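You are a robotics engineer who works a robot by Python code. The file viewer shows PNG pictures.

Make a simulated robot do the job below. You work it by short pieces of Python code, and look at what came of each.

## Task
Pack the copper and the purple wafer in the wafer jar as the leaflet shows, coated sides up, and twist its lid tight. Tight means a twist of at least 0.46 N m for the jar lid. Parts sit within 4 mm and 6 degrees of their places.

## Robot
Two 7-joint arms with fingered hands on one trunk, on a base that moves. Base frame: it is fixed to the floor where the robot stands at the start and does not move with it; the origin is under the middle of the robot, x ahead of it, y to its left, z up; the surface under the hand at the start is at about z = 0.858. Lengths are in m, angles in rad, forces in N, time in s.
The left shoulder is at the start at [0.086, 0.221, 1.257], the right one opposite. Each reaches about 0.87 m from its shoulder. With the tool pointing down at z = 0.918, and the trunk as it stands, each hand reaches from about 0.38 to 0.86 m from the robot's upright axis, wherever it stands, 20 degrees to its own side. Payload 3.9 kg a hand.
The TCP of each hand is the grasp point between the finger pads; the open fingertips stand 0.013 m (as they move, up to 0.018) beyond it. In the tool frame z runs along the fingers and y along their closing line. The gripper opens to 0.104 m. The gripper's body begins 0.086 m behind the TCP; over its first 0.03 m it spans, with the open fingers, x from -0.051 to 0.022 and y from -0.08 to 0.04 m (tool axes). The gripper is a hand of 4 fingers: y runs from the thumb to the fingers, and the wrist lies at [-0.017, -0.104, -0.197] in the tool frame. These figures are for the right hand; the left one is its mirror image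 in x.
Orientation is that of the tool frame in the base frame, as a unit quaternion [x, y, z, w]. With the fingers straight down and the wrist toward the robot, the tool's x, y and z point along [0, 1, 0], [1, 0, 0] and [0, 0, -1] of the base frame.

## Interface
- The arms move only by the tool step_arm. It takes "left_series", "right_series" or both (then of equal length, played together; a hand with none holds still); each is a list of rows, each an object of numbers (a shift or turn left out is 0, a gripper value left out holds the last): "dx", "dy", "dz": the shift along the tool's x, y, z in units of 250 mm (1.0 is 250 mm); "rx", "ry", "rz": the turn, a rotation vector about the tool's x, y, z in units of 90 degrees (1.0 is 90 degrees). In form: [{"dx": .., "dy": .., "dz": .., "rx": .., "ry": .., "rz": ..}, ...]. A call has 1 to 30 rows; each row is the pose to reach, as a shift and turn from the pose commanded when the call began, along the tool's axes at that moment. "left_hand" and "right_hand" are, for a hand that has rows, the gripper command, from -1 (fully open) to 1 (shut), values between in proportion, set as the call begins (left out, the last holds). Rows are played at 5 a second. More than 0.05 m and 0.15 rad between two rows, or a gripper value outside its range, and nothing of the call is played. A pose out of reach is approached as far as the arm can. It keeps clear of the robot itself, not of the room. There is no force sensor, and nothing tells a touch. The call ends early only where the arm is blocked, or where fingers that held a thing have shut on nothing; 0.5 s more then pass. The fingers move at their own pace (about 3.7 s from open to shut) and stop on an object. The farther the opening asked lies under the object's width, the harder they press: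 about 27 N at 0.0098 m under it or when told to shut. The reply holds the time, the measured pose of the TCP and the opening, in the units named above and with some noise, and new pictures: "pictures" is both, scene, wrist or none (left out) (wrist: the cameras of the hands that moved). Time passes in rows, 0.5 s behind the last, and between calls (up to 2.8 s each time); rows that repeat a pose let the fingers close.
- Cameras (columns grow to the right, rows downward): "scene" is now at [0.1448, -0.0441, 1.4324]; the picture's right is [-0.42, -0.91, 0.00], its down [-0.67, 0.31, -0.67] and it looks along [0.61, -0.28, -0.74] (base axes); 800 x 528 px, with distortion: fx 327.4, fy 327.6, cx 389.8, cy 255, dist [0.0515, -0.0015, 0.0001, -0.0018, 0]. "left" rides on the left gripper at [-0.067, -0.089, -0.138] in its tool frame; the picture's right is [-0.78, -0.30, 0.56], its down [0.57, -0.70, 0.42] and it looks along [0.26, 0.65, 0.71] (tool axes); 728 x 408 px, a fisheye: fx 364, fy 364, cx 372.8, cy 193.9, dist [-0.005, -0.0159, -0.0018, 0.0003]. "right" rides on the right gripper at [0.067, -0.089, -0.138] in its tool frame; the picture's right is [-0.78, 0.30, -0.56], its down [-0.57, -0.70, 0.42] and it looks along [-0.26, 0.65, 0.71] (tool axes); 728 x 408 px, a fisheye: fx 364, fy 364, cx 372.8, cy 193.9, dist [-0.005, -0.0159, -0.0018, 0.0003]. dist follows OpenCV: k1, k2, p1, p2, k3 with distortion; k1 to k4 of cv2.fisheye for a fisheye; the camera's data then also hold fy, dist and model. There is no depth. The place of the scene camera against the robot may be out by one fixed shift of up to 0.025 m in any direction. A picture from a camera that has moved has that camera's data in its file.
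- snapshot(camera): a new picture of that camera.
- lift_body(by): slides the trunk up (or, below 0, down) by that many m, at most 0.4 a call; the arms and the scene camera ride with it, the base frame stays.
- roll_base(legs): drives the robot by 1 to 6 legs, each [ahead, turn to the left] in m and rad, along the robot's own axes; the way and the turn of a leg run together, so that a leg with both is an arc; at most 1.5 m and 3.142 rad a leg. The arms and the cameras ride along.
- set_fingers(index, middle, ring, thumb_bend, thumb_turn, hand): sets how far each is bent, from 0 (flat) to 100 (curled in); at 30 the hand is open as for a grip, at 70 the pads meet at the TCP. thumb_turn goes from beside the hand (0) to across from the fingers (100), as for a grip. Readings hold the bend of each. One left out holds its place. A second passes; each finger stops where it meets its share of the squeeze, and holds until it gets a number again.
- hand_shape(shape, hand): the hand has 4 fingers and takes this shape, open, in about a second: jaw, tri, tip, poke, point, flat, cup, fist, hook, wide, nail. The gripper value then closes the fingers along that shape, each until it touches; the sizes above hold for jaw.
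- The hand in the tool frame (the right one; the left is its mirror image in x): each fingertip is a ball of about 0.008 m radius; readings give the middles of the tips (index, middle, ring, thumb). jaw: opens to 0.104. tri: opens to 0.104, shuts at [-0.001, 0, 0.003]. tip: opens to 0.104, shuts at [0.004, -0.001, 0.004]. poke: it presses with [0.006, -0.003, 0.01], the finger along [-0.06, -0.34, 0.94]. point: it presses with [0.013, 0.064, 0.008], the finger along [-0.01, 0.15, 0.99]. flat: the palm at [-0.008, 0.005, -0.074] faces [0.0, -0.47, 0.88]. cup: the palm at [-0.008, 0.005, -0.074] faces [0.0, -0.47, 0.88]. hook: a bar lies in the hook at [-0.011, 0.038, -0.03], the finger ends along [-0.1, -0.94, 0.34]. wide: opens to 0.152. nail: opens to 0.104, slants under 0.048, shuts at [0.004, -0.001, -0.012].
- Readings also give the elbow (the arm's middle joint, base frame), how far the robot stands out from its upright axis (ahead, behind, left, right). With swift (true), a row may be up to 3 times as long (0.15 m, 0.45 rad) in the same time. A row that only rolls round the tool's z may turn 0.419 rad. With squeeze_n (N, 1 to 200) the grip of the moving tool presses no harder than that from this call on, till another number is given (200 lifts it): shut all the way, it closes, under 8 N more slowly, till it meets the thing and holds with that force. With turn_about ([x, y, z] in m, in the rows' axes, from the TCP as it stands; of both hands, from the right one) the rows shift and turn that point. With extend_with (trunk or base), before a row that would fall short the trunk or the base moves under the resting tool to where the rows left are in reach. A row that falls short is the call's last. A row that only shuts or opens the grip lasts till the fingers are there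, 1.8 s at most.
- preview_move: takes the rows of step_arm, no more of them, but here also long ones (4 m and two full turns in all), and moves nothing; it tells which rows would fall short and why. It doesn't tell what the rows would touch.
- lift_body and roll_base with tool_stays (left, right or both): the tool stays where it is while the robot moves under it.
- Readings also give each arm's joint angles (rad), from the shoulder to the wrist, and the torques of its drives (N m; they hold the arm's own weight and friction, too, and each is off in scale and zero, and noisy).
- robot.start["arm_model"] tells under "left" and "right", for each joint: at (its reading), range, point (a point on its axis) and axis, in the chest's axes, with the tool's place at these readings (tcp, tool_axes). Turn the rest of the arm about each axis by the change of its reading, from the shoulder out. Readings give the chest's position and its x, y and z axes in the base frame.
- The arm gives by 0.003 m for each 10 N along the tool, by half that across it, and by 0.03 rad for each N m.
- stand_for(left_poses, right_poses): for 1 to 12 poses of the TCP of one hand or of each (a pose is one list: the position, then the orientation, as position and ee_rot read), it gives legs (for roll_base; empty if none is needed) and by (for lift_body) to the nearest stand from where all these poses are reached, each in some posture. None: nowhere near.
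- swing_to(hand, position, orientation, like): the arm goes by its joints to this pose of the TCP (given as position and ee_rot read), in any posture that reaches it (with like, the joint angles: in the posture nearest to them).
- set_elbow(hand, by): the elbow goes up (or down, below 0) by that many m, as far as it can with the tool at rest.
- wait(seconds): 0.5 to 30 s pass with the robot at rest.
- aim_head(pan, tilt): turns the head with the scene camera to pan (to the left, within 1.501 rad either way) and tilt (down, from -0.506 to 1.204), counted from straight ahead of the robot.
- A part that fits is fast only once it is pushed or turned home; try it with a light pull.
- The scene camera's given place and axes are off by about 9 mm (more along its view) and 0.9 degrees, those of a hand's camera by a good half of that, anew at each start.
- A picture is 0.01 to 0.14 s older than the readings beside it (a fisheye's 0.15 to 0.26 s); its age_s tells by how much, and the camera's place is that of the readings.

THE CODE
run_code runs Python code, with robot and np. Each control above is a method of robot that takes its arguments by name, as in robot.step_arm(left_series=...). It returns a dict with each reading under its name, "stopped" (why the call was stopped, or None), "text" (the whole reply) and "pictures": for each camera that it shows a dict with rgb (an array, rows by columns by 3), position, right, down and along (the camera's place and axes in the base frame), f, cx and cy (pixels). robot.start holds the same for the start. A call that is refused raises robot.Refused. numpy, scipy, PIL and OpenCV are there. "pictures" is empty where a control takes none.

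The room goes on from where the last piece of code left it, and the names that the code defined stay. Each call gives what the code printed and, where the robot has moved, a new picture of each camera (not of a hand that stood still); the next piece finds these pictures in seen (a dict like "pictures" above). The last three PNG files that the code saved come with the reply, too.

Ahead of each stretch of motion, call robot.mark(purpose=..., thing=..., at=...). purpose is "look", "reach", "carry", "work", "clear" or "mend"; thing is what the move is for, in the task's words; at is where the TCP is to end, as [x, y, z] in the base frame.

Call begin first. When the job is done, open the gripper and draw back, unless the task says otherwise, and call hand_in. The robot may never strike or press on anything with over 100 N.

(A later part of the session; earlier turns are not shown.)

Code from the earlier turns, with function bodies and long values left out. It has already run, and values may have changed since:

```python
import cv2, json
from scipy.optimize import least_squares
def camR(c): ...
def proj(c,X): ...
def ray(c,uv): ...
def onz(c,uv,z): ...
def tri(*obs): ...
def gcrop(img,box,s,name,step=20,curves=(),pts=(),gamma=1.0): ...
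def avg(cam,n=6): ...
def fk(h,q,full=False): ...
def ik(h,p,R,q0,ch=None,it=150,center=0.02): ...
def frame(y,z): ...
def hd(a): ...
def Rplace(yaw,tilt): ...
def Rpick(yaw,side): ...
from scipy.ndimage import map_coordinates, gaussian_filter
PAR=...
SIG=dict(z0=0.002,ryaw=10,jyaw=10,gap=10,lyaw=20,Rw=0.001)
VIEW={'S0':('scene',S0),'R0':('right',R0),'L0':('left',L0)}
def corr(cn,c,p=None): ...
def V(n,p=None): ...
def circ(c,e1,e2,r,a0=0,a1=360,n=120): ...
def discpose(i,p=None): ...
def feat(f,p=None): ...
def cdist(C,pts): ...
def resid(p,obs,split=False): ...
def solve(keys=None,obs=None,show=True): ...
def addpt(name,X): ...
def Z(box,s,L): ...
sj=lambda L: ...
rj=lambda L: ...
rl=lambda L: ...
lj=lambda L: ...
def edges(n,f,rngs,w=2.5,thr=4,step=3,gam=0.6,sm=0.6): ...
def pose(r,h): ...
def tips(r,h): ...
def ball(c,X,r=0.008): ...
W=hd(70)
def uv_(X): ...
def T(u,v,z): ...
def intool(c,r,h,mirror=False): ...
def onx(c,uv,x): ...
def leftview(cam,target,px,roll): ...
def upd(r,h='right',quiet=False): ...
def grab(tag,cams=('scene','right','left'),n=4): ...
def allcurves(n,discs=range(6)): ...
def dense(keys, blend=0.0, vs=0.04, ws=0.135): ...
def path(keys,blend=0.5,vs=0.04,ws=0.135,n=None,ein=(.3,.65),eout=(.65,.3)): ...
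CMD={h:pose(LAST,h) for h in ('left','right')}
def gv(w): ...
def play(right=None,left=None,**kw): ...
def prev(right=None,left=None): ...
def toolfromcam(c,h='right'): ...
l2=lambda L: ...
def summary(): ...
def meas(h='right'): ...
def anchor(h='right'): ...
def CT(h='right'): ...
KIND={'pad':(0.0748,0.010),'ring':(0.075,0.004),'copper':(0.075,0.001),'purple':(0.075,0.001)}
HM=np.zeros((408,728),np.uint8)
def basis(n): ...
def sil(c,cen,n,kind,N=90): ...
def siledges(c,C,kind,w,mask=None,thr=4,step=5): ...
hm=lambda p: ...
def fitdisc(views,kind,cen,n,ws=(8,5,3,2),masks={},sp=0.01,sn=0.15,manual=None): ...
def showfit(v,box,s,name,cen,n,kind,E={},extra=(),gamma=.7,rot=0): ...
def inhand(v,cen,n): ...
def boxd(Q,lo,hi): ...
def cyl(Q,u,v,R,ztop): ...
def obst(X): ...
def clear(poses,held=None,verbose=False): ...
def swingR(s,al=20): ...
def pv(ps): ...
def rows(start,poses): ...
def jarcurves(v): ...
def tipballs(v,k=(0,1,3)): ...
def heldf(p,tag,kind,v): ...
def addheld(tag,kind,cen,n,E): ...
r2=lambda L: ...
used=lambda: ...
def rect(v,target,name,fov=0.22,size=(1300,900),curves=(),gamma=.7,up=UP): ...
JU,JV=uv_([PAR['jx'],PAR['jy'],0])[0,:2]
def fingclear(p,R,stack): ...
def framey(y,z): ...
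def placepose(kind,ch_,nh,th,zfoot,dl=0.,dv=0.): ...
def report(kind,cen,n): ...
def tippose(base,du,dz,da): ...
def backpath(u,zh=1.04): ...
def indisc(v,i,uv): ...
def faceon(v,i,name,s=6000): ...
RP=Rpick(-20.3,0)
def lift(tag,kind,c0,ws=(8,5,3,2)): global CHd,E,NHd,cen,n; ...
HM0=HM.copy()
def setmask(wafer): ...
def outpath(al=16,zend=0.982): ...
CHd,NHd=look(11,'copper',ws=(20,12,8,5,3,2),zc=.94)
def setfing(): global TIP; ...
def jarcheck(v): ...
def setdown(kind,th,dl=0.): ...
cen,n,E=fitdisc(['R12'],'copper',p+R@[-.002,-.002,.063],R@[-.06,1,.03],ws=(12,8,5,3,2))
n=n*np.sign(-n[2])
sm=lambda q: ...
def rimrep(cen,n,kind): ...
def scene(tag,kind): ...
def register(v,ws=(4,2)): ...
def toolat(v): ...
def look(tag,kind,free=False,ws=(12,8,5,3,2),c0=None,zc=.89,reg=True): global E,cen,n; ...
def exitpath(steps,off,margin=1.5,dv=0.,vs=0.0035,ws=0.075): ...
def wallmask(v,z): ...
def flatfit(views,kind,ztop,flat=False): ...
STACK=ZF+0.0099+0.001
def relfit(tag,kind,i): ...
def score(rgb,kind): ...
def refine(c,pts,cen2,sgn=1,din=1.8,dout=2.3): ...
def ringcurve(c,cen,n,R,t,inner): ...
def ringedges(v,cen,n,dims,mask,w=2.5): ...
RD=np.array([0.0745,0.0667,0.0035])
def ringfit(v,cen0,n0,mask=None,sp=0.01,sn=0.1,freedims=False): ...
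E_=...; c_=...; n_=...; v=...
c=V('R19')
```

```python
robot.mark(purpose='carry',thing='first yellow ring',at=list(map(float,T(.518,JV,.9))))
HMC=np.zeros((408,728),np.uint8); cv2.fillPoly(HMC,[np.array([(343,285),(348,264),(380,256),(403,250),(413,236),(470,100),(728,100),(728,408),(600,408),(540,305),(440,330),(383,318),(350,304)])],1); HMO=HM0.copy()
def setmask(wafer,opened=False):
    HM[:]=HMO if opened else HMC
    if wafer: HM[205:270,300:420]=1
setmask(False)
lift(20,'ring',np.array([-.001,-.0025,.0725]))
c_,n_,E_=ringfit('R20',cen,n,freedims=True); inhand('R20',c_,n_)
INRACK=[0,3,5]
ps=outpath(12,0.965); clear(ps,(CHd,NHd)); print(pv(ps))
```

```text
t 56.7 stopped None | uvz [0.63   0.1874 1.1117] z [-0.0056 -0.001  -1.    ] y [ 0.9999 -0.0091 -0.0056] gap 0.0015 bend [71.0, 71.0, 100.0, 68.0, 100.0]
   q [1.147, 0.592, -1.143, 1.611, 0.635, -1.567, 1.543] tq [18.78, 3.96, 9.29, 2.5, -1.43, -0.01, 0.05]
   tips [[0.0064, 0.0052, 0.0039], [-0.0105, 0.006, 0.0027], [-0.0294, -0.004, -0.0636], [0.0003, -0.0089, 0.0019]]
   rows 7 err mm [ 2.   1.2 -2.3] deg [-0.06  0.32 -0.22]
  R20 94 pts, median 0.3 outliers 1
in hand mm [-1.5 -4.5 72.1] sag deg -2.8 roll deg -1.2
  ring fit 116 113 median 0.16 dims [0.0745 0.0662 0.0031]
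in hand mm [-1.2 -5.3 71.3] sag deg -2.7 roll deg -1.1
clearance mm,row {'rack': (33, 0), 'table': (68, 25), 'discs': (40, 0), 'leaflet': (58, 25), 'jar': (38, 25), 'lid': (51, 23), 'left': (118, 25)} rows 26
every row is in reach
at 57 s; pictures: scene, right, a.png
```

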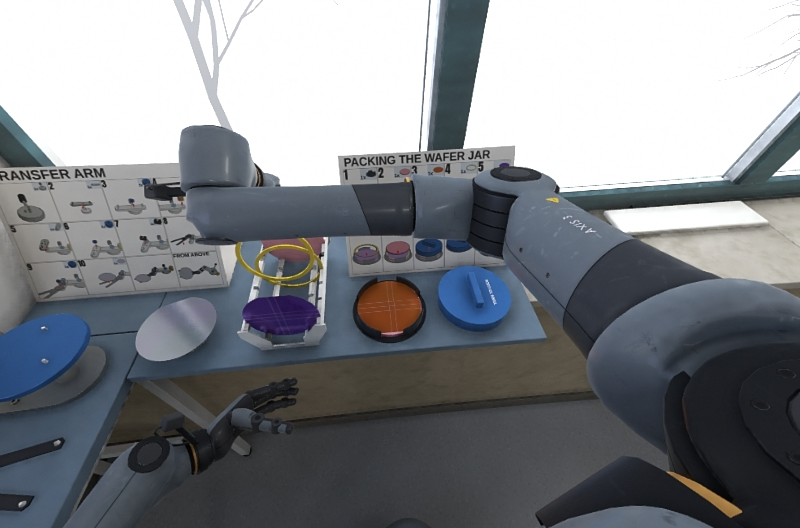

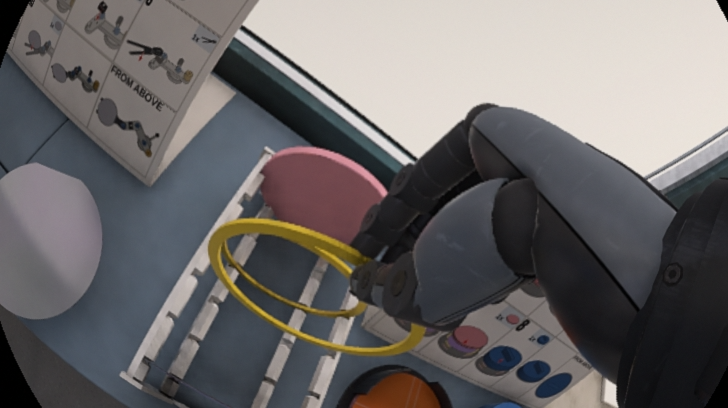

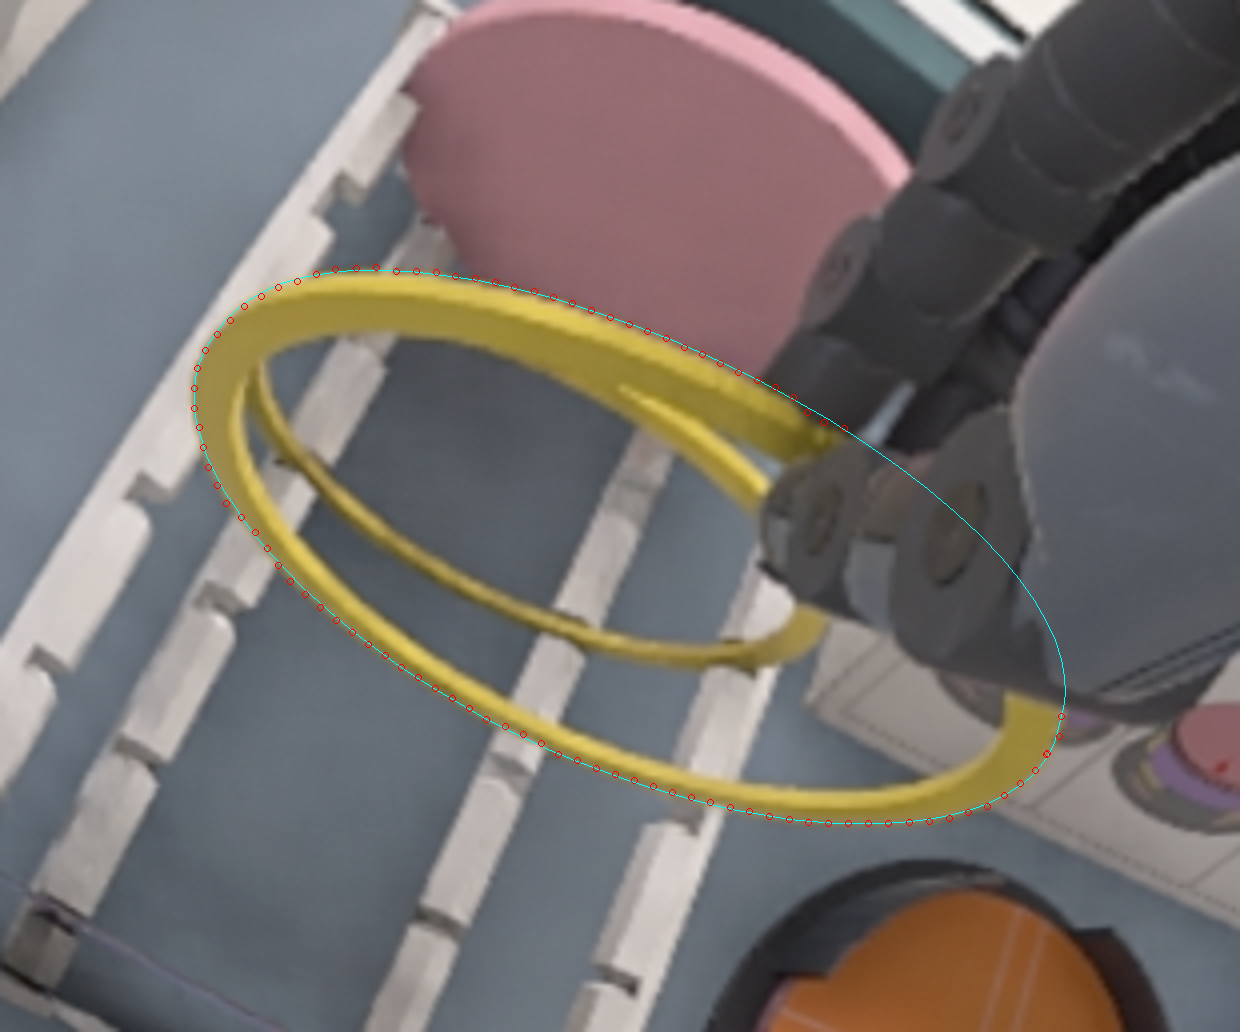

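```python
RD[:]=[0.0745,0.0665,0.003]; KIND['ring']=(0.0745,0.003)
r=play(ps)
CHd,NHd=look(21,'ring',ws=(20,12,8,5,3,2),zc=.93)
c_,n_,E_=ringfit('R21',cen,n); inhand('R21',c_,n_); report('ring',c_,n_)
c2,n2,E2_=fitdisc(['R21','S21','L21'],'ring',c_,n_,ws=(3,2),masks={'S21':lambda q:q[1]>300 and abs(q[0]-393)<14,'L21':lambda q:q[1]>190 or q[1]<60}); inhand('R21',c2,n2); report('ring',c2,n2)
```

```text
t 62.4 stopped None | uvz [ 0.5225 -0.0376  0.9642] z [ 0.9773 -0.0028 -0.2118] y [-0.2118 -0.0007 -0.9773] gap 0.0001 bend [70.0, 71.0, 100.0, 69.0, 100.0]
   q [1.101, 1.056, -2.019, 2.197, 0.117, -1.344, -0.815] tq [11.54, 4.43, 6.04, 3.62, -1.22, -0.68, 0.07]
   tips [[0.0064, 0.0052, 0.0039], [-0.0105, 0.006, 0.0027], [-0.03, -0.0039, -0.0654], [0.0007, -0.0092, 0.0032]]
   rows 26 err mm [ 0.5  0.9 -0.8] deg [-0.07  0.23  0.05]
 reg R21 [-1.4  0.2 -2.2  2.5 -0.6 -6.5] [(21, -0.4, 0.3), (14, 0.3, 0.2), (20, 0.0, 0.4), (28, -0.1, 0.2), (15, -0.2, 0.2)]
 reg L21 [-0.3  0.4 -0.4  1.2  1.3 -0.1] [(18, -0.1, 0.3), (15, -0.1, 0.3)]
 reg S21 [ 0.   0.1 -0.5 -0.1 -0.3 -2.3] [(18, 0.0, 0.1), (14, -0.3, 0.2), (19, -0.2, 0.1)]
tool [ 0.521  -0.0367  0.9663] minus cmd mm [-1.   1.7  1.3] {'table': 70.6, 'plate': 69.3, 'stack': 62.0}
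  R21 66 pts, median 0.35 outliers 3
in hand mm [-1.1 -2.5 70.1] sag deg 0.3 roll deg -2.8
centre off jar mm [ 2.3  2.8 81.6] tilt,roll [12.5 -2.4] foot [ 0.2  3.5 64. ] near [ 3.7  2.1 96.2]
  ring fit 82 118 median 0.19 dims [0.0745 0.0665 0.003 ]
in hand mm [-1.7 -1.2 72.1] sag deg 0.5 roll deg -2.7
centre off jar mm [ 3.9  3.3 79.9] tilt,roll [12.7 -2.3] foot [ 1.8  4.1 62. ] near [ 5.4  2.7 94.8]
  R21 55 pts, median 0.34 outliers 5
  S21 22 pts, median 0.55 outliers 3
  L21 48 pts, median 0.25 outliers 0
in hand mm [-0.8 -0.1 76.1] sag deg -0.0 roll deg -3.4
centre off jar mm [ 7.6  2.4 78. ] tilt,roll [12.1 -3.1] foot [ 5.6  3.4 60.9] near [ 9.   1.7 92.2]
at 62 s; pictures: scene, right, a.png, b.png, c.png
```

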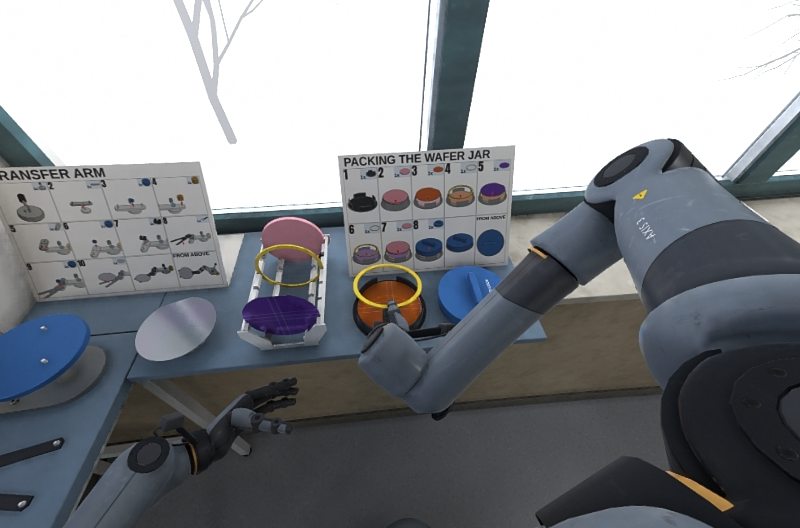

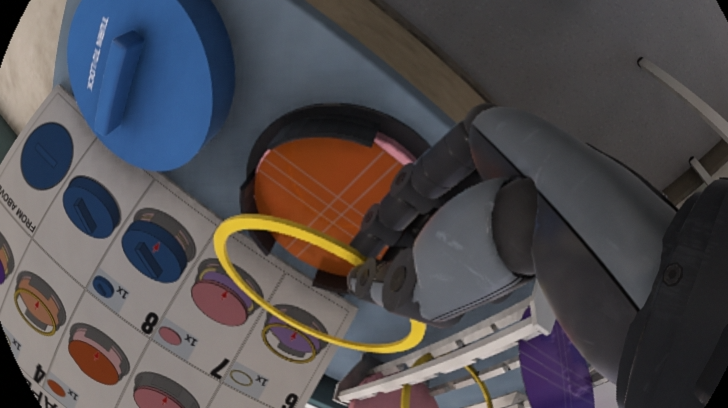

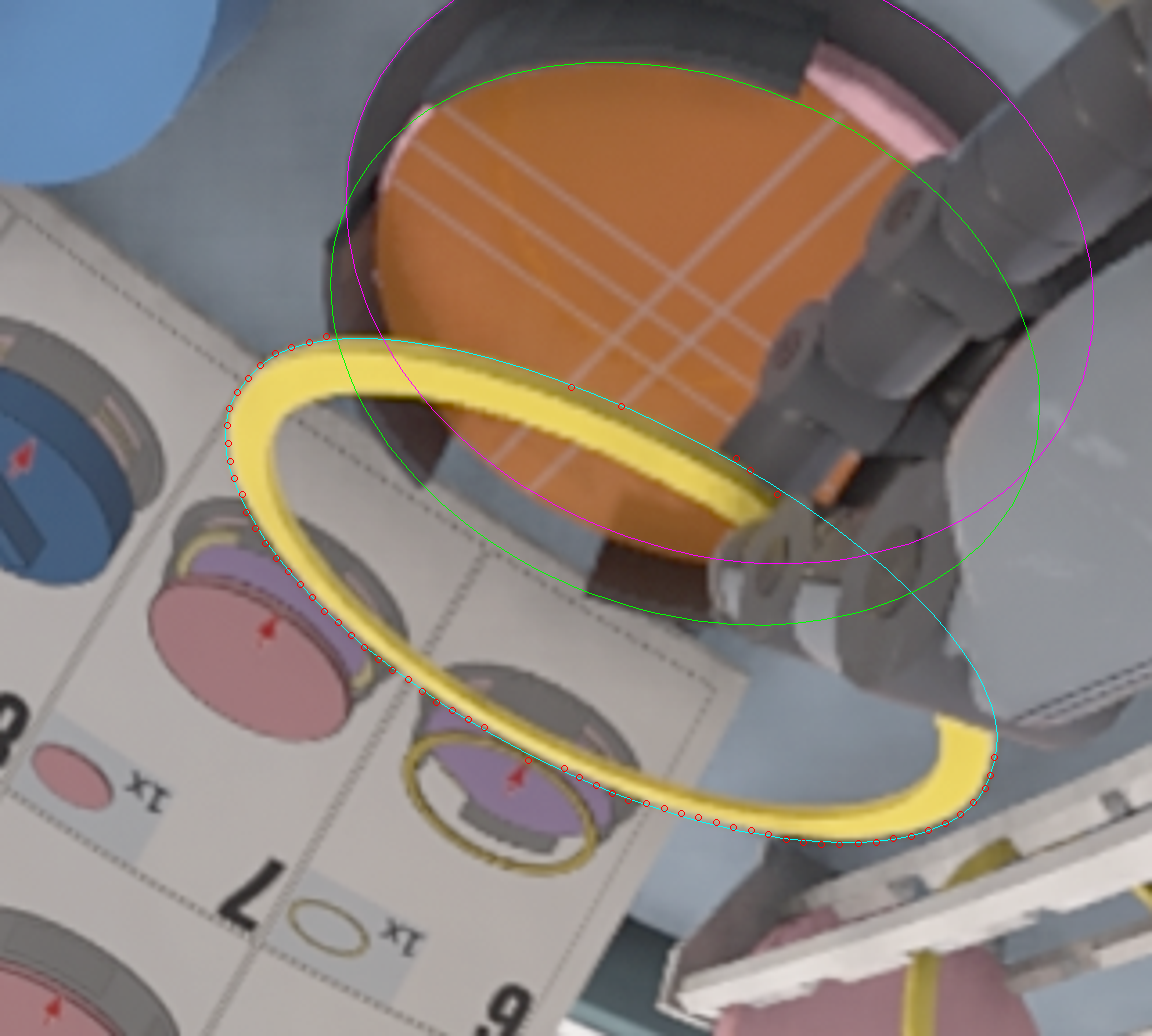

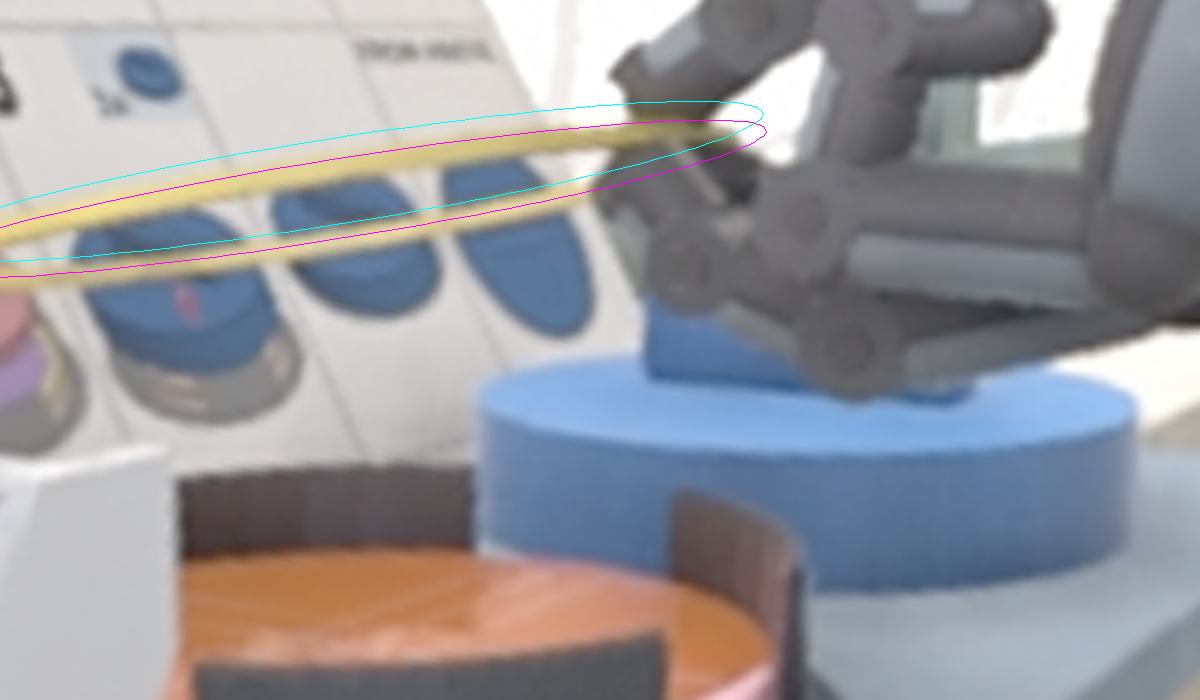

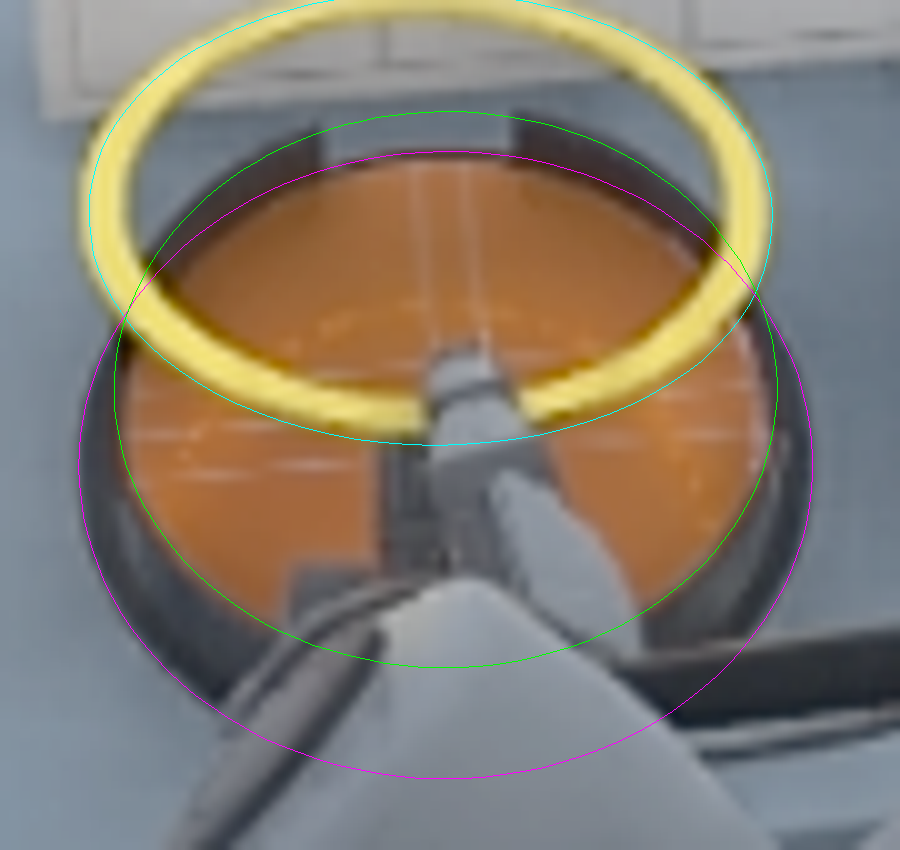

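```python
def bandcurve(v,cen,n):
    e1,e2=basis(n); s=0 if v[0]=='L' else np.sign((V(v)['position']-cen)@n)
    return proj(V(v),circ(cen+n*s*.0015,e1,e2,.0705,n=100))
def bandpts(v,C,w,mask):
    a=VIEW[v][1]['rgb'].astype(float); S_=gaussian_filter(a[...,1]-a[...,2],.5); out=[]
    for j in range(len(C)-1):
        p=(C[j]+C[j+1])/2; t=C[j+1]-C[j]; t/=np.linalg.norm(t); nr=np.array([-t[1],t[0]])
        if mask(p) or not(3<p[1]<S_.shape[0]-4): continue
        s=np.arange(-w,w+.01,.2); Q=p+np.outer(s,nr); pr=map_coordinates(S_,[Q[:,1],Q[:,0]],order=1)
        if pr.max()<(25 if v[0]=='L' else 70): continue
        wt=np.clip((pr/pr.max()-.6)/.25,0,1)
        if wt[0]>0 or wt[-1]>0: continue
        out.append(p+nr*(wt@s)/wt.sum())
    return np.array(out).reshape(-1,2)
def bandfit(tag,cen0,n0,cams='RSL',masks={}):
    M={'R':hm,'S':lambda q:q[1]>300 and abs(q[0]-393)<10,'L':lambda q:q[1]>190 or q[1]<60}; M.update(masks)
    e1,e2=basis(n0); x=np.zeros(5)
    def un(x):
        m=n0+e1*x[3]+e2*x[4]; return cen0+x[:3],m/np.linalg.norm(m)
    for it in range(3):
        Ed={c+str(tag):bandpts(c+str(tag),bandcurve(c+str(tag),*un(x)),{'R':11,'S':5,'L':5}[c],M[c]) for c in cams}; Ed={k:v for k,v in Ed.items() if len(v)}
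        F=lambda x:np.concatenate([cdist(bandcurve(v,*un(x)),Ed[v]) for v in Ed]+[x[:3]/.01,x[3:]/.1])
        x=least_squares(F,x,loss='cauchy',f_scale=.5,x_scale=[.001]*3+[.01]*2).x
    print('  band',{v:(len(Ed[v]),float(np.median(np.abs(cdist(bandcurve(v,*un(x)),Ed[v]))).round(2))) for v in Ed}); res=inhand('R%s'%tag,*un(x)); report('ring',*un(x)); return un(x),res
bandfit(21,c_,n_,'R'); bandfit(21,c_,n_,'SL'); (cen,n),(CHd,NHd)=bandfit(21,c_,n_)
```

```text
band {'R21': (84, 0.11)}
in hand mm [-1.7 -0.2 72.5] sag deg 0.8 roll deg -2.7
centre off jar mm [ 4.1  3.4 78.8] tilt,roll [13.  -2.3] foot [ 1.9  4.1 60.7] near [ 5.7  2.7 94. ]
  band {'S21': (90, 0.05), 'L21': (60, 0.09)}
in hand mm [-2.1 -0.7 73.2] sag deg 0.4 roll deg -2.8
centre off jar mm [ 4.9  3.8 79.2] tilt,roll [12.5 -2.5] foot [ 2.8  4.6 61.5] near [ 6.3  3.1 93.9]
  band {'R21': (84, 0.23), 'S21': (89, 0.27), 'L21': (61, 0.32)}
in hand mm [-1.7 -0.4 72.4] sag deg 0.7 roll deg -2.7
centre off jar mm [ 4.   3.4 79. ] tilt,roll [12.9 -2.3] foot [ 1.8  4.2 61. ] near [ 5.6  2.8 94.2]
at 62 s; pictures: none, as the robot has not moved
```

```python
def anchor2(cen):
    p,R=CMD['right']; p2=cen-R@CHd; print('anchor shift mm',(uv_(p2-p)[0]*1000).round(1)); CMD['right']=(p2,R)
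anchor2(T(JU+.0044,JV+.0036,STACK+.079)); setfing()
for th in (10.5,11,11.5,12): print(th,fingclear(*placepose('ring',CHd,NHd,th,STACK+0.0008),STACK))
r=setdown('ring',11.7,-0.0003)
def lookring(tag,c0=None,cams='R',masks={}):
    global cen,n
    grab(tag); Rv,Lv,Sv='R%s'%tag,'L%s'%tag,'S%s'%tag
    for v in (Rv,Lv,Sv): register(v)
    p,R=toolat(Rv); print('tool',uv_(p)[0],'minus cmd mm',(uv_(p-CMD['right'][0])[0]*1000).round(1),{k:float(v) for k,v in fingclear(p,R,STACK).items()})
    (cen,n),res=bandfit(tag,*(c0 or (p+R@CHd,R@NHd)),cams,masks)
    showfit(Rv,(150,120,470,408),3.6,'a.png',cen,n,'ring',{},jarcurves(Rv),gamma=.6)
    e1,e2=basis(n); rect(Lv,T(.54,JV,.89),'b.png',0.2,(1200,700),[circ(cen,e1,e2,.0745)],gamma=.6); scene(tag,'ring'); return res
lookring(22,cams='RS'); rimrep(cen,n,'ring')
```

```text
anchor shift mm [-0.7  2.1  1.1]
10.5 {'table': np.float64(2.9), 'plate': np.float64(7.7), 'stack': np.float64(1.9)}
11 {'table': np.float64(4.4), 'plate': np.float64(9.1), 'stack': np.float64(3.2)}
11.5 {'table': np.float64(6.0), 'plate': np.float64(10.5), 'stack': np.float64(4.5)}
12 {'table': np.float64(7.6), 'plate': np.float64(11.9), 'stack': np.float64(5.8)}
[[ 0.5182 -0.0397  0.9032]] {'table': np.float64(6.6), 'plate': np.float64(11.1), 'stack': np.float64(5.1)}
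t 64.3 stopped None | uvz [ 0.5175 -0.0407  0.9029] z [ 0.9809 -0.0025 -0.1945] y [-0.1944 -0.0497 -0.9797] gap 0.0021 bend [70.0, 71.0, 100.0, 68.0, 100.0]
   q [1.026, 0.918, -2.073, 2.002, 0.063, -1.323, -0.764] tq [11.89, 4.39, 5.53, 3.27, -1.03, -0.6, 0.03]
   tips [[0.0064, 0.0052, 0.0039], [-0.0105, 0.006, 0.0027], [-0.03, -0.0039, -0.0654], [0.0006, -0.0089, 0.002]]
   rows 8 err mm [-0.6 -1.  -0.3] deg [-0.17  0.24  0.09]
 reg R22 [-0.6 -0.9 -3.5 -2.4  3.7 -9.2] [(21, -0.3, 0.2), (14, -0.1, 0.2), (23, -0.0, 0.9), (27, 0.0, 0.2), (18, -0.1, 0.4)]
 reg L22 [-0.3  0.8 -0.3  1.   1.   0.5] [(18, -0.1, 0.4), (11, -0.2, 0.6)]
 reg S22 [-0.   0.2 -0.8 -0.4 -0.5 -2.9] [(18, -0.0, 0.3), (14, -0.4, 0.2), (18, -0.2, 0.1)]
tool [ 0.5165 -0.0408  0.9043] minus cmd mm [-1.7 -1.1  1.1] {'table': 8.0, 'plate': 12.6, 'stack': 6.5}
  band {'R22': (85, 0.11), 'S22': (89, 0.1)}
in hand mm [-1.6 -6.6 73.4] sag deg -5.2 roll deg -2.1
centre off jar mm [ 1.9  0.  24.1] tilt,roll [6.  0.9] foot [ 1.4 -0.1 14.9] near [ 2.2  0.1 30.3]
-160 r 72.4 over wall top 11.6 | -135 r 73.0 over wall top 10.3 | -108 r 73.9 over wall top 7.4 | -72 r 75.0 over wall top 2.7 | -45 r 75.6 over wall top -0.7 | -18 r 75.9 over wall top -3.0 | 18 r 75.8 over wall top -3.7 | 45 r 75.5 over wall top -2.3 | 72 r 75.0 over wall top 0.5 | 108 r 74.0 over wall top 5.3 | 135 r 73.1 over wall top 8.7 | 160 r 72.5 over wall top 10.9 |
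at 64 s; pictures: scene, right, a.png, b.png, c.png
```

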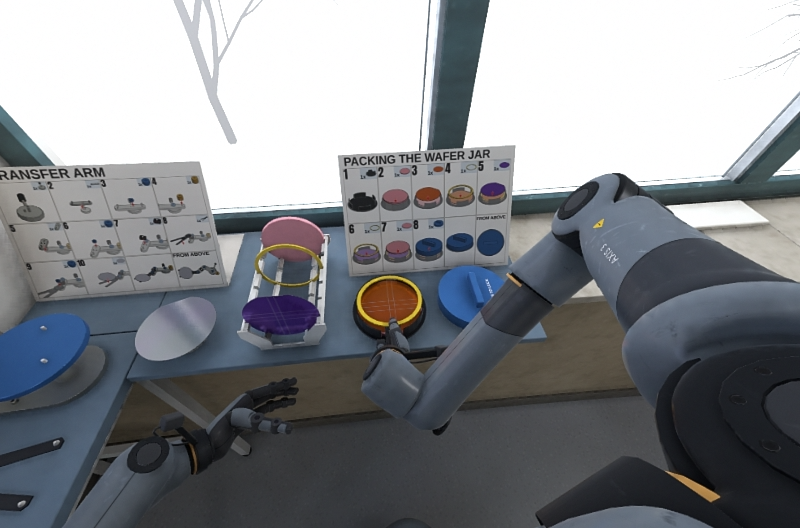

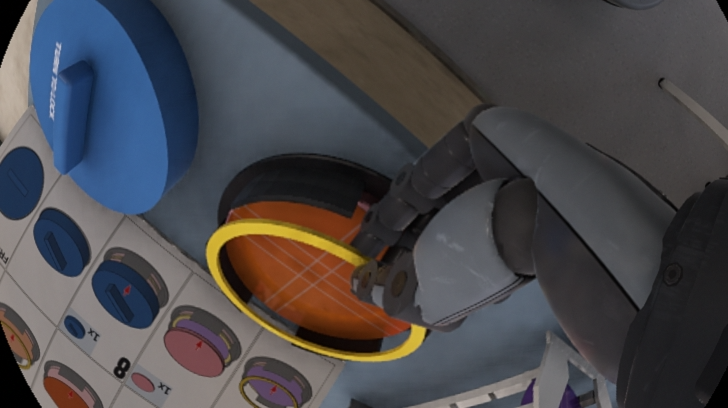

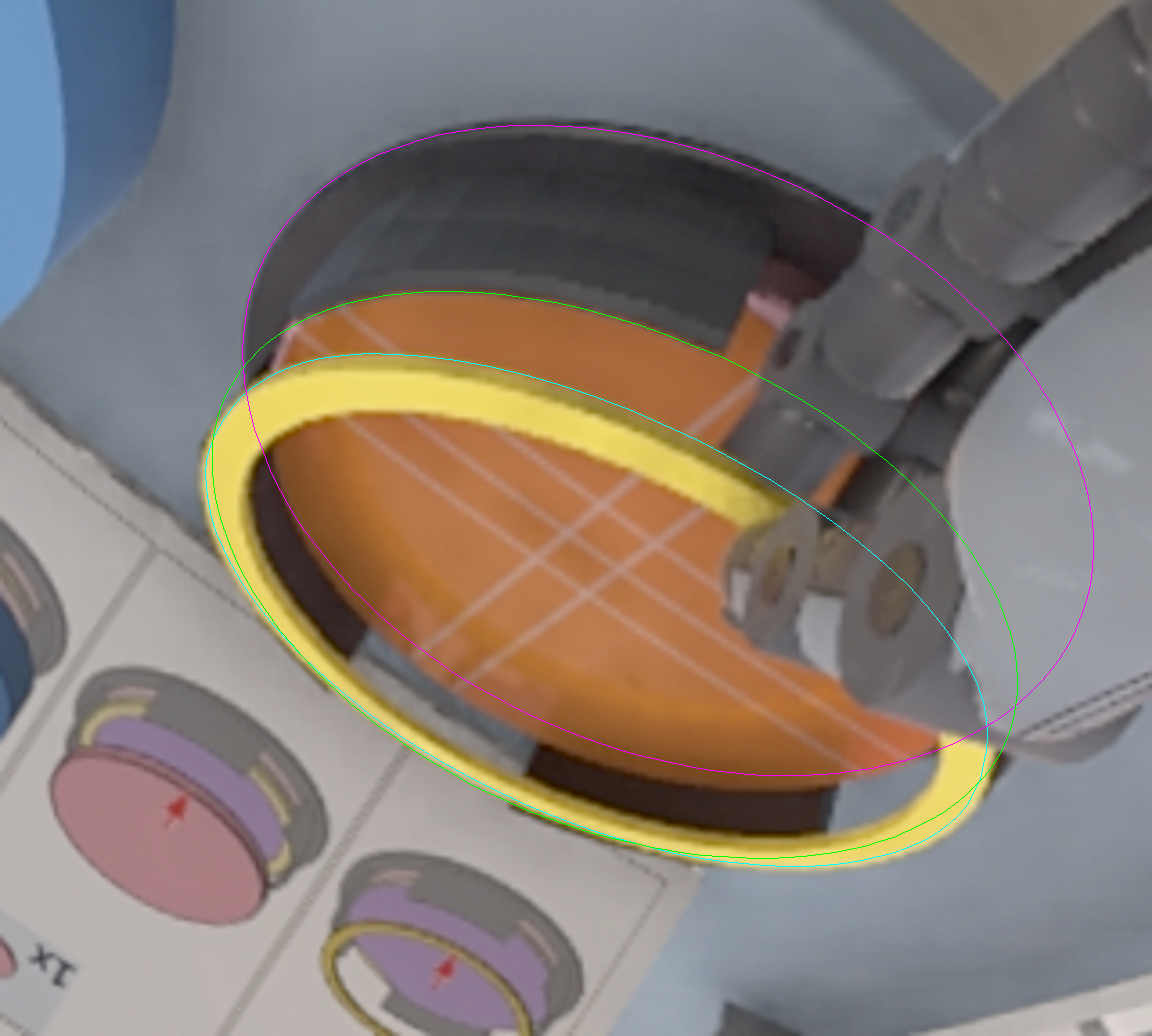

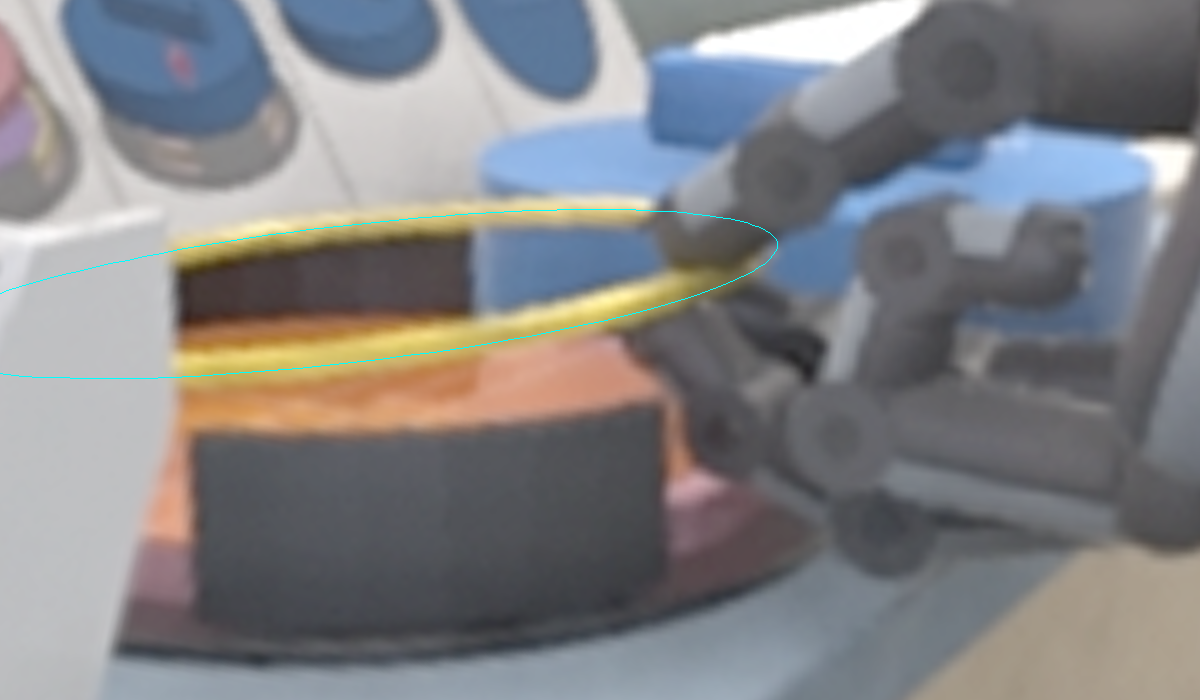

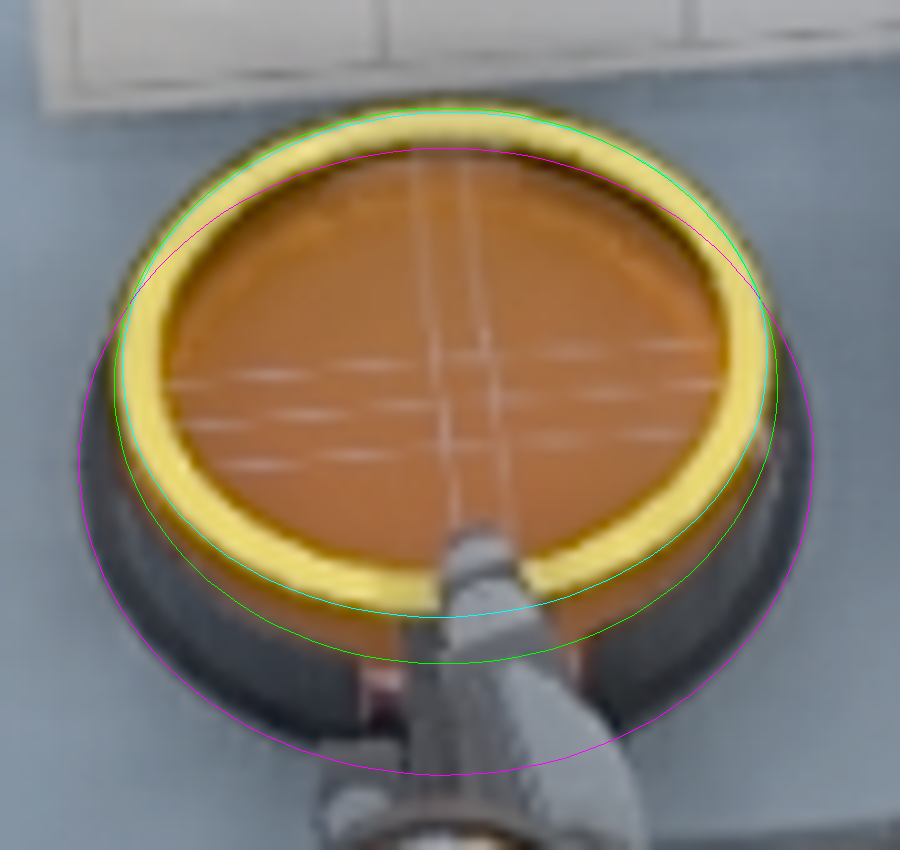

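```python
def shift(va,vb,box):
    g=lambda v:cv2.cvtColor(VIEW[v][1]['rgb'],cv2.COLOR_RGB2GRAY).astype(np.float32)
    Wm=np.array([[1,0,box[0]],[0,1,box[1]]],np.float32); _,Wm=cv2.findTransformECC(g(va)[box[1]:box[3],box[0]:box[2]],g(vb),Wm,cv2.MOTION_TRANSLATION); return (Wm[:,2]-box[:2]).round(2)
for a,b in (('L5','L11'),('L11','L21'),('L21','L22')):
    print(a,b,'jar rim',shift(a,b,(500,130,522,200)),'rack',shift(a,b,(440,80,500,130)),'lid',shift(a,b,(596,185,620,215)) if b!='L22' else '')
print('wall',shift('L21','L22',(520,130,556,150)),shift('L17','L21',(520,130,556,150)))
print('scene jar',shift('S21','S22',(348,318,362,335)),shift('S21','S22',(421,300,432,325)),'rack',shift('S21','S22',(300,320,335,352)),'leaflet',shift('S21','S22',(345,180,500,260)))
# refit the jar from the close views
ob=[]
for v in ('R7','R11','R15','R16','R21'):
    ob+=[edges(v,('floor',0),[(200,262)],w=2),edges(v,('wall',0,1),[(205,245)],w=2),edges(v,('lid',1),[(-20,40),(90,170)],w=2,step=5)]
    if v in('R7','R15'): ob+=[edges(v,('wall',1,1),[(-68,-22),(22,42)],w=2)]
ob+=[edges('R7',('wall',1,1),[(55,70)],w=3),edges('R16',('wall',1,1),[(112,135)],w=3)]
ob+=[edges('S17',('floor',1),[(75,105),(-105,-65)],step=4,w=2),edges('S17',('floor',0),[(110,250)],step=4,w=2),edges('S17',('wall',0,1),[(118,158),(202,242)],step=4,w=2),edges('S17',('wall',1,1),[(22,62),(-62,-22)],step=4,w=2),edges('L17',('wall',0,1),[(112,158)],w=2),edges('L17',('floor',0),[(100,170)],step=4,w=2)]
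ob=[o for o in ob if len(o[2])]; keep=dict(PAR)
solve(['jx','jy','Ri','tw','hw','Rf']+['%s_%d'%(v,j) for v in set(o[0] for o in ob) for j in range(6)],ob); print(uv_([PAR['jx'],PAR['jy'],0]))
for o,r_ in zip(ob,resid(PAR,ob,True)): print(o[0],o[1],len(r_),r_.mean().round(2),r_.std().round(2))
newp=dict(PAR); PAR.update(keep)
```

```text
L5 L11 jar rim [0.13 0.43] rack [0.2  0.01] lid [0.16 0.11]
L11 L21 jar rim [-0.24 -1.09] rack [0.17 0.07] lid [0.29 0.08]
L21 L22 jar rim [ 0.03 -0.31] rack [0.03 0.23] lid 
wall [ 0.26 -1.26] [-0.22  0.17]
scene jar [-0.07 -0.38] [0.91 0.21] rack [ 0.09 -0.2 ] leaflet [ 0.04 -0.28]
cost 26.4 n 521
jx 0.5407(0.0004); jy -0.2372(0.0003); Ri 0.0774(0.0004); tw 0.0022(0.0006); hw 0.0322(0.0004); Rf 0.0878(0.0004)
[[ 0.5892 -0.038   0.    ]]
R7 ('floor', 0) 19 0.07 0.21
R7 ('wall', 0, 1) 14 -0.06 0.32
R7 ('lid', 1) 28 -0.11 0.22
R7 ('wall', 1, 1) 15 0.11 0.41
R11 ('floor', 0) 19 -0.04 0.33
R11 ('wall', 0, 1) 14 0.29 0.19
R11 ('lid', 1) 28 0.05 0.18
R15 ('floor', 0) 21 0.02 0.21
R15 ('wall', 0, 1) 7 0.08 0.66
R15 ('lid', 1) 27 -0.02 0.19
R15 ('wall', 1, 1) 22 0.17 0.26
R16 ('floor', 0) 20 0.26 0.24
R16 ('wall', 0, 1) 14 -0.44 0.69
R16 ('lid', 1) 23 0.0 0.21
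R21 ('floor', 0) 21 -0.26 0.24
R21 ('wall', 0, 1) 14 0.25 0.2
R21 ('lid', 1) 28 -0.05 0.15
R16 ('wall', 1, 1) 6 -0.2 1.02
S17 ('floor', 1) 19 -0.04 0.11
S17 ('floor', 0) 36 -0.26 0.2
S17 ('wall', 0, 1) 22 0.14 0.18
S17 ('wall', 1, 1) 22 -0.31 0.07
L17 ('wall', 0, 1) 16 0.07 0.1
L17 ('floor', 0) 18 0.03 0.09
at 64 s; pictures: none, as the robot has not moved
```

```python
def regjar(tag,far=True,cams='RSL',sfront=False):
    global JU,JV
    vs=[c+str(tag) for c in cams]
    for v in vs:
        for j in range(6): SIG['%s_%d'%(v,j)]=(0.001 if v[0]=='R' else 0.0005) if j<3 else 0.002
    for w in (3,2,2):
        ob=[]
        for v in vs:
            if v[0]=='R':
                ob+=[edges(v,('floor',0),[(200,262)],w=w+1),edges(v,('wall',0,1),[(205,245)],w=w+1),edges(v,('lid',1),[(-20,40),(90,170)],w=w+1,step=5),edges(v,('lid',0),[(85,170)],w=w+1,step=5)]
                if far: ob+=[edges(v,('wall',1,1),[(-60,-22),(22,36)],w=w)]
            elif v[0]=='S':
                ob+=[edges(v,('floor',1),[(85,105),(-105,-80)],step=4,w=2),edges(v,('floor',0),[(110,250)] if sfront else [(110,140),(220,250)],step=4,w=2),edges(v,('lid',1),[(-30,80)],step=6,w=2)]
            else:
                ob+=[edges(v,('floor',0),[(100,170)],step=4,w=2),edges(v,('lid',1),[(-80,-20),(10,100)],step=8,w=2)]
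        ob=[(a,b,c_,0.6) for a,b,c_,_ in ob if len(c_)]
        solve(['jx','jy']+['%s_%d'%(v,j) for v in vs for j in range(6)],ob,False)
    JU,JV=uv_([PAR['jx'],PAR['jy'],0])[0,:2]
    print(' jar at',round(JU,4),round(JV,4),'rms',np.sqrt((np.concatenate(resid(PAR,ob,True))**2).mean()).round(2))
for tag in (7,11,12,14,15,21): print(tag,end=''); regjar(tag,far=tag in(7,14,15))
regjar(22,far=False)
KIND['ring']=(0.075,0.003)
p,R=toolat('R22'); print(uv_(p)); (cen,n),res=bandfit(22,cen,n,'RS'); rimrep(cen,n,'ring')
wl=lambda g,s,o:np.vstack([feat(('wc',g,s,o,0)),feat(('wc',g,s,o,1))])
rect('L22',T(.54,JV,.88),'a.png',0.16,(1300,700),[wl(2,-1,1),wl(2,-1,0),wl(1,1,1),wl(1,1,0),wl(3,1,0),wl(3,1,1)],gamma=.6);
```

```text
7 jar at 0.589 -0.0383 rms 0.31
11 jar at 0.5886 -0.0381 rms 0.38
12 jar at 0.5893 -0.0379 rms 0.44
14 jar at 0.5894 -0.038 rms 0.45
15 jar at 0.5893 -0.0381 rms 0.48
21 jar at 0.5895 -0.0379 rms 0.26
 jar at 0.5905 -0.0379 rms 0.29
[[ 0.5193 -0.0397  0.9044]]
  band {'R22': (84, 0.15), 'S22': (89, 0.12)}
in hand mm [-1.6 -7.1 71.6] sag deg -5.2 roll deg -1.8
centre off jar mm [ 0.4 -0.2 24.9] tilt,roll [6.1 1. ] foot [-0.2 -0.3 15.5] near [ 0.6 -0.  31.3]
-160 r 74.5 over wall top 12.7 | -135 r 74.7 over wall top 11.4 | -108 r 75.0 over wall top 8.6 | -72 r 75.2 over wall top 3.7 | -45 r 75.1 over wall top 0.2 | -18 r 74.9 over wall top -2.3 | 18 r 74.7 over wall top -3.1 | 45 r 74.7 over wall top -1.7 | 72 r 74.8 over wall top 1.1 | 108 r 74.7 over wall top 6.0 | 135 r 74.6 over wall top 9.4 | 160 r 74.4 over wall top 11.8 |
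at 64 s; pictures: a.png
```

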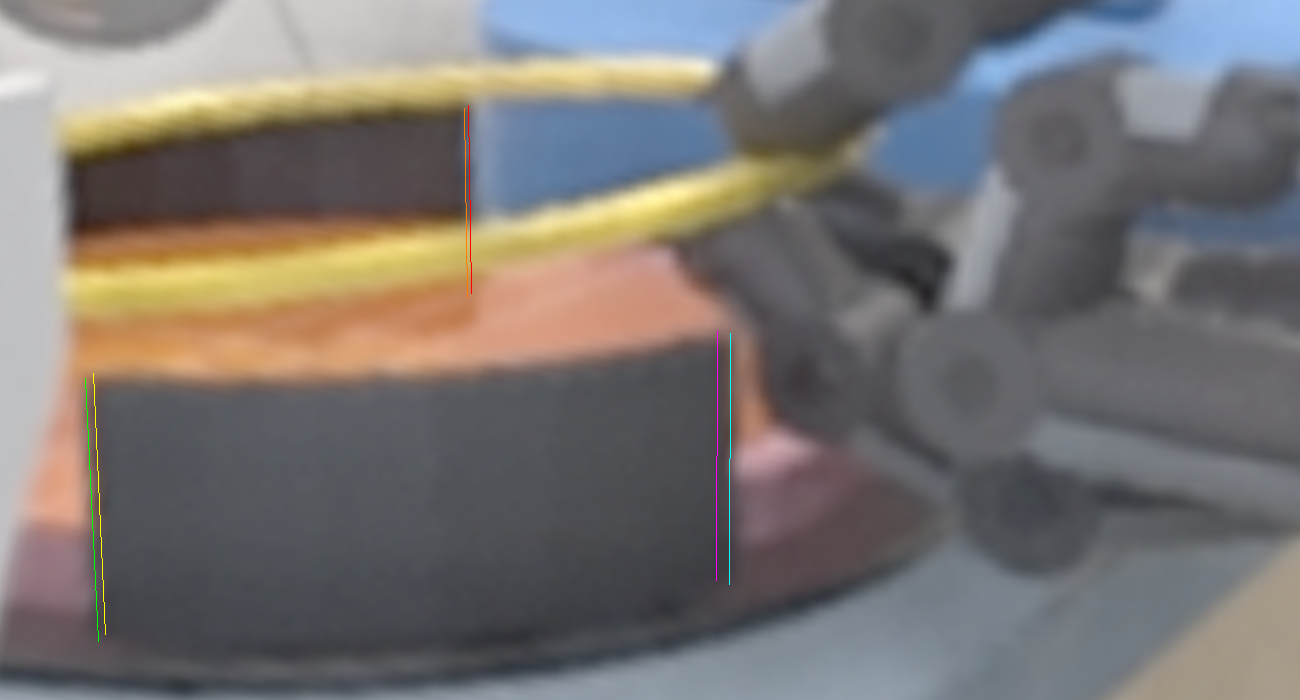

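```python
def lookring(tag,c0=None,cams='RS',masks={},far=True):
    global cen,n
    grab(tag); Rv,Lv,Sv='R%s'%tag,'L%s'%tag,'S%s'%tag; regjar(tag,far)
    p,R=toolat(Rv); print('tool',uv_(p)[0],'minus cmd mm',(uv_(p-CMD['right'][0])[0]*1000).round(1),{k:float(v) for k,v in fingclear(p,R,STACK).items()})
    (cen,n),res=bandfit(tag,*(c0 or (p+R@CHd,R@NHd)),cams,masks)
    showfit(Rv,(150,120,470,408),3.6,'a.png',cen,n,'ring',{},jarcurves(Rv),gamma=.6)
    e1,e2=basis(n); rect(Lv,T(.54,JV,.89),'b.png',0.2,(1200,700),[circ(cen,e1,e2,.075)],gamma=.6); scene(tag,'ring'); return res
b=CMD['right']; k1=tippose(b,-.002,0,.5); k2=tippose(b,-.0015,-.0012,3.2); k1=(k1[0]+W*.0005,k1[1]); k2=(k2[0]+W*.0005,k2[1])
robot.mark(purpose='mend',thing='first yellow ring',at=list(map(float,k2[0])))
r=play([k1]+path([k1,k2],ein=(),eout=(1,1,.3)))
lookring(23); rimrep(cen,n,'ring')
```

```text
t 65.3 stopped None | uvz [ 0.5174 -0.0408  0.9027] z [ 0.9702  0.0012 -0.2421] y [-0.2418 -0.0455 -0.9693] gap 0.0021 bend [70.0, 71.0, 100.0, 68.0, 100.0]
   q [1.04, 0.942, -2.063, 2.025, 0.106, -1.283, -0.791] tq [11.52, 4.15, 5.72, 3.49, -1.12, -0.69, 0.09]
   tips [[0.0064, 0.0052, 0.0039], [-0.0105, 0.006, 0.0027], [-0.03, -0.0039, -0.0654], [0.0014, -0.0085, 0.0018]]
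   rows 4 err mm [ 0.3 -1.6  0.5] deg [ 0.11 -0.16  0.25]
 jar at 0.5904 -0.038 rms 0.2
tool [ 0.5186 -0.0398  0.9037] minus cmd mm [ 1.6 -0.6  1.5] {'table': 9.0, 'plate': 13.6, 'stack': 6.9}
  band {'R23': (84, 0.19), 'S23': (85, 0.11)}
in hand mm [-1.4 -5.  71.9] sag deg -3.3 roll deg -2.5
centre off jar mm [-0.9 -0.5 18.7] tilt,roll [10.6  0.2] foot [-2.4 -0.5  3.4] near [ 0.1 -0.4 31.1]
-160 r 75.1 over wall top 11.8 | -135 r 75.5 over wall top 8.6 | -108 r 75.7 over wall top 3.2 | -72 r 75.0 over wall top -5.4 | -45 r 73.9 over wall top -11.0 | -18 r 72.9 over wall top -14.5 | 18 r 72.6 over wall top -14.6 | 45 r 73.2 over wall top -11.4 | 72 r 74.1 over wall top -5.9 | 108 r 74.8 over wall top 2.6 | 135 r 74.9 over wall top 8.2 | 160 r 74.8 over wall top 11.6 |
at 65 s; pictures: scene, right, a.png, b.png, c.png
```

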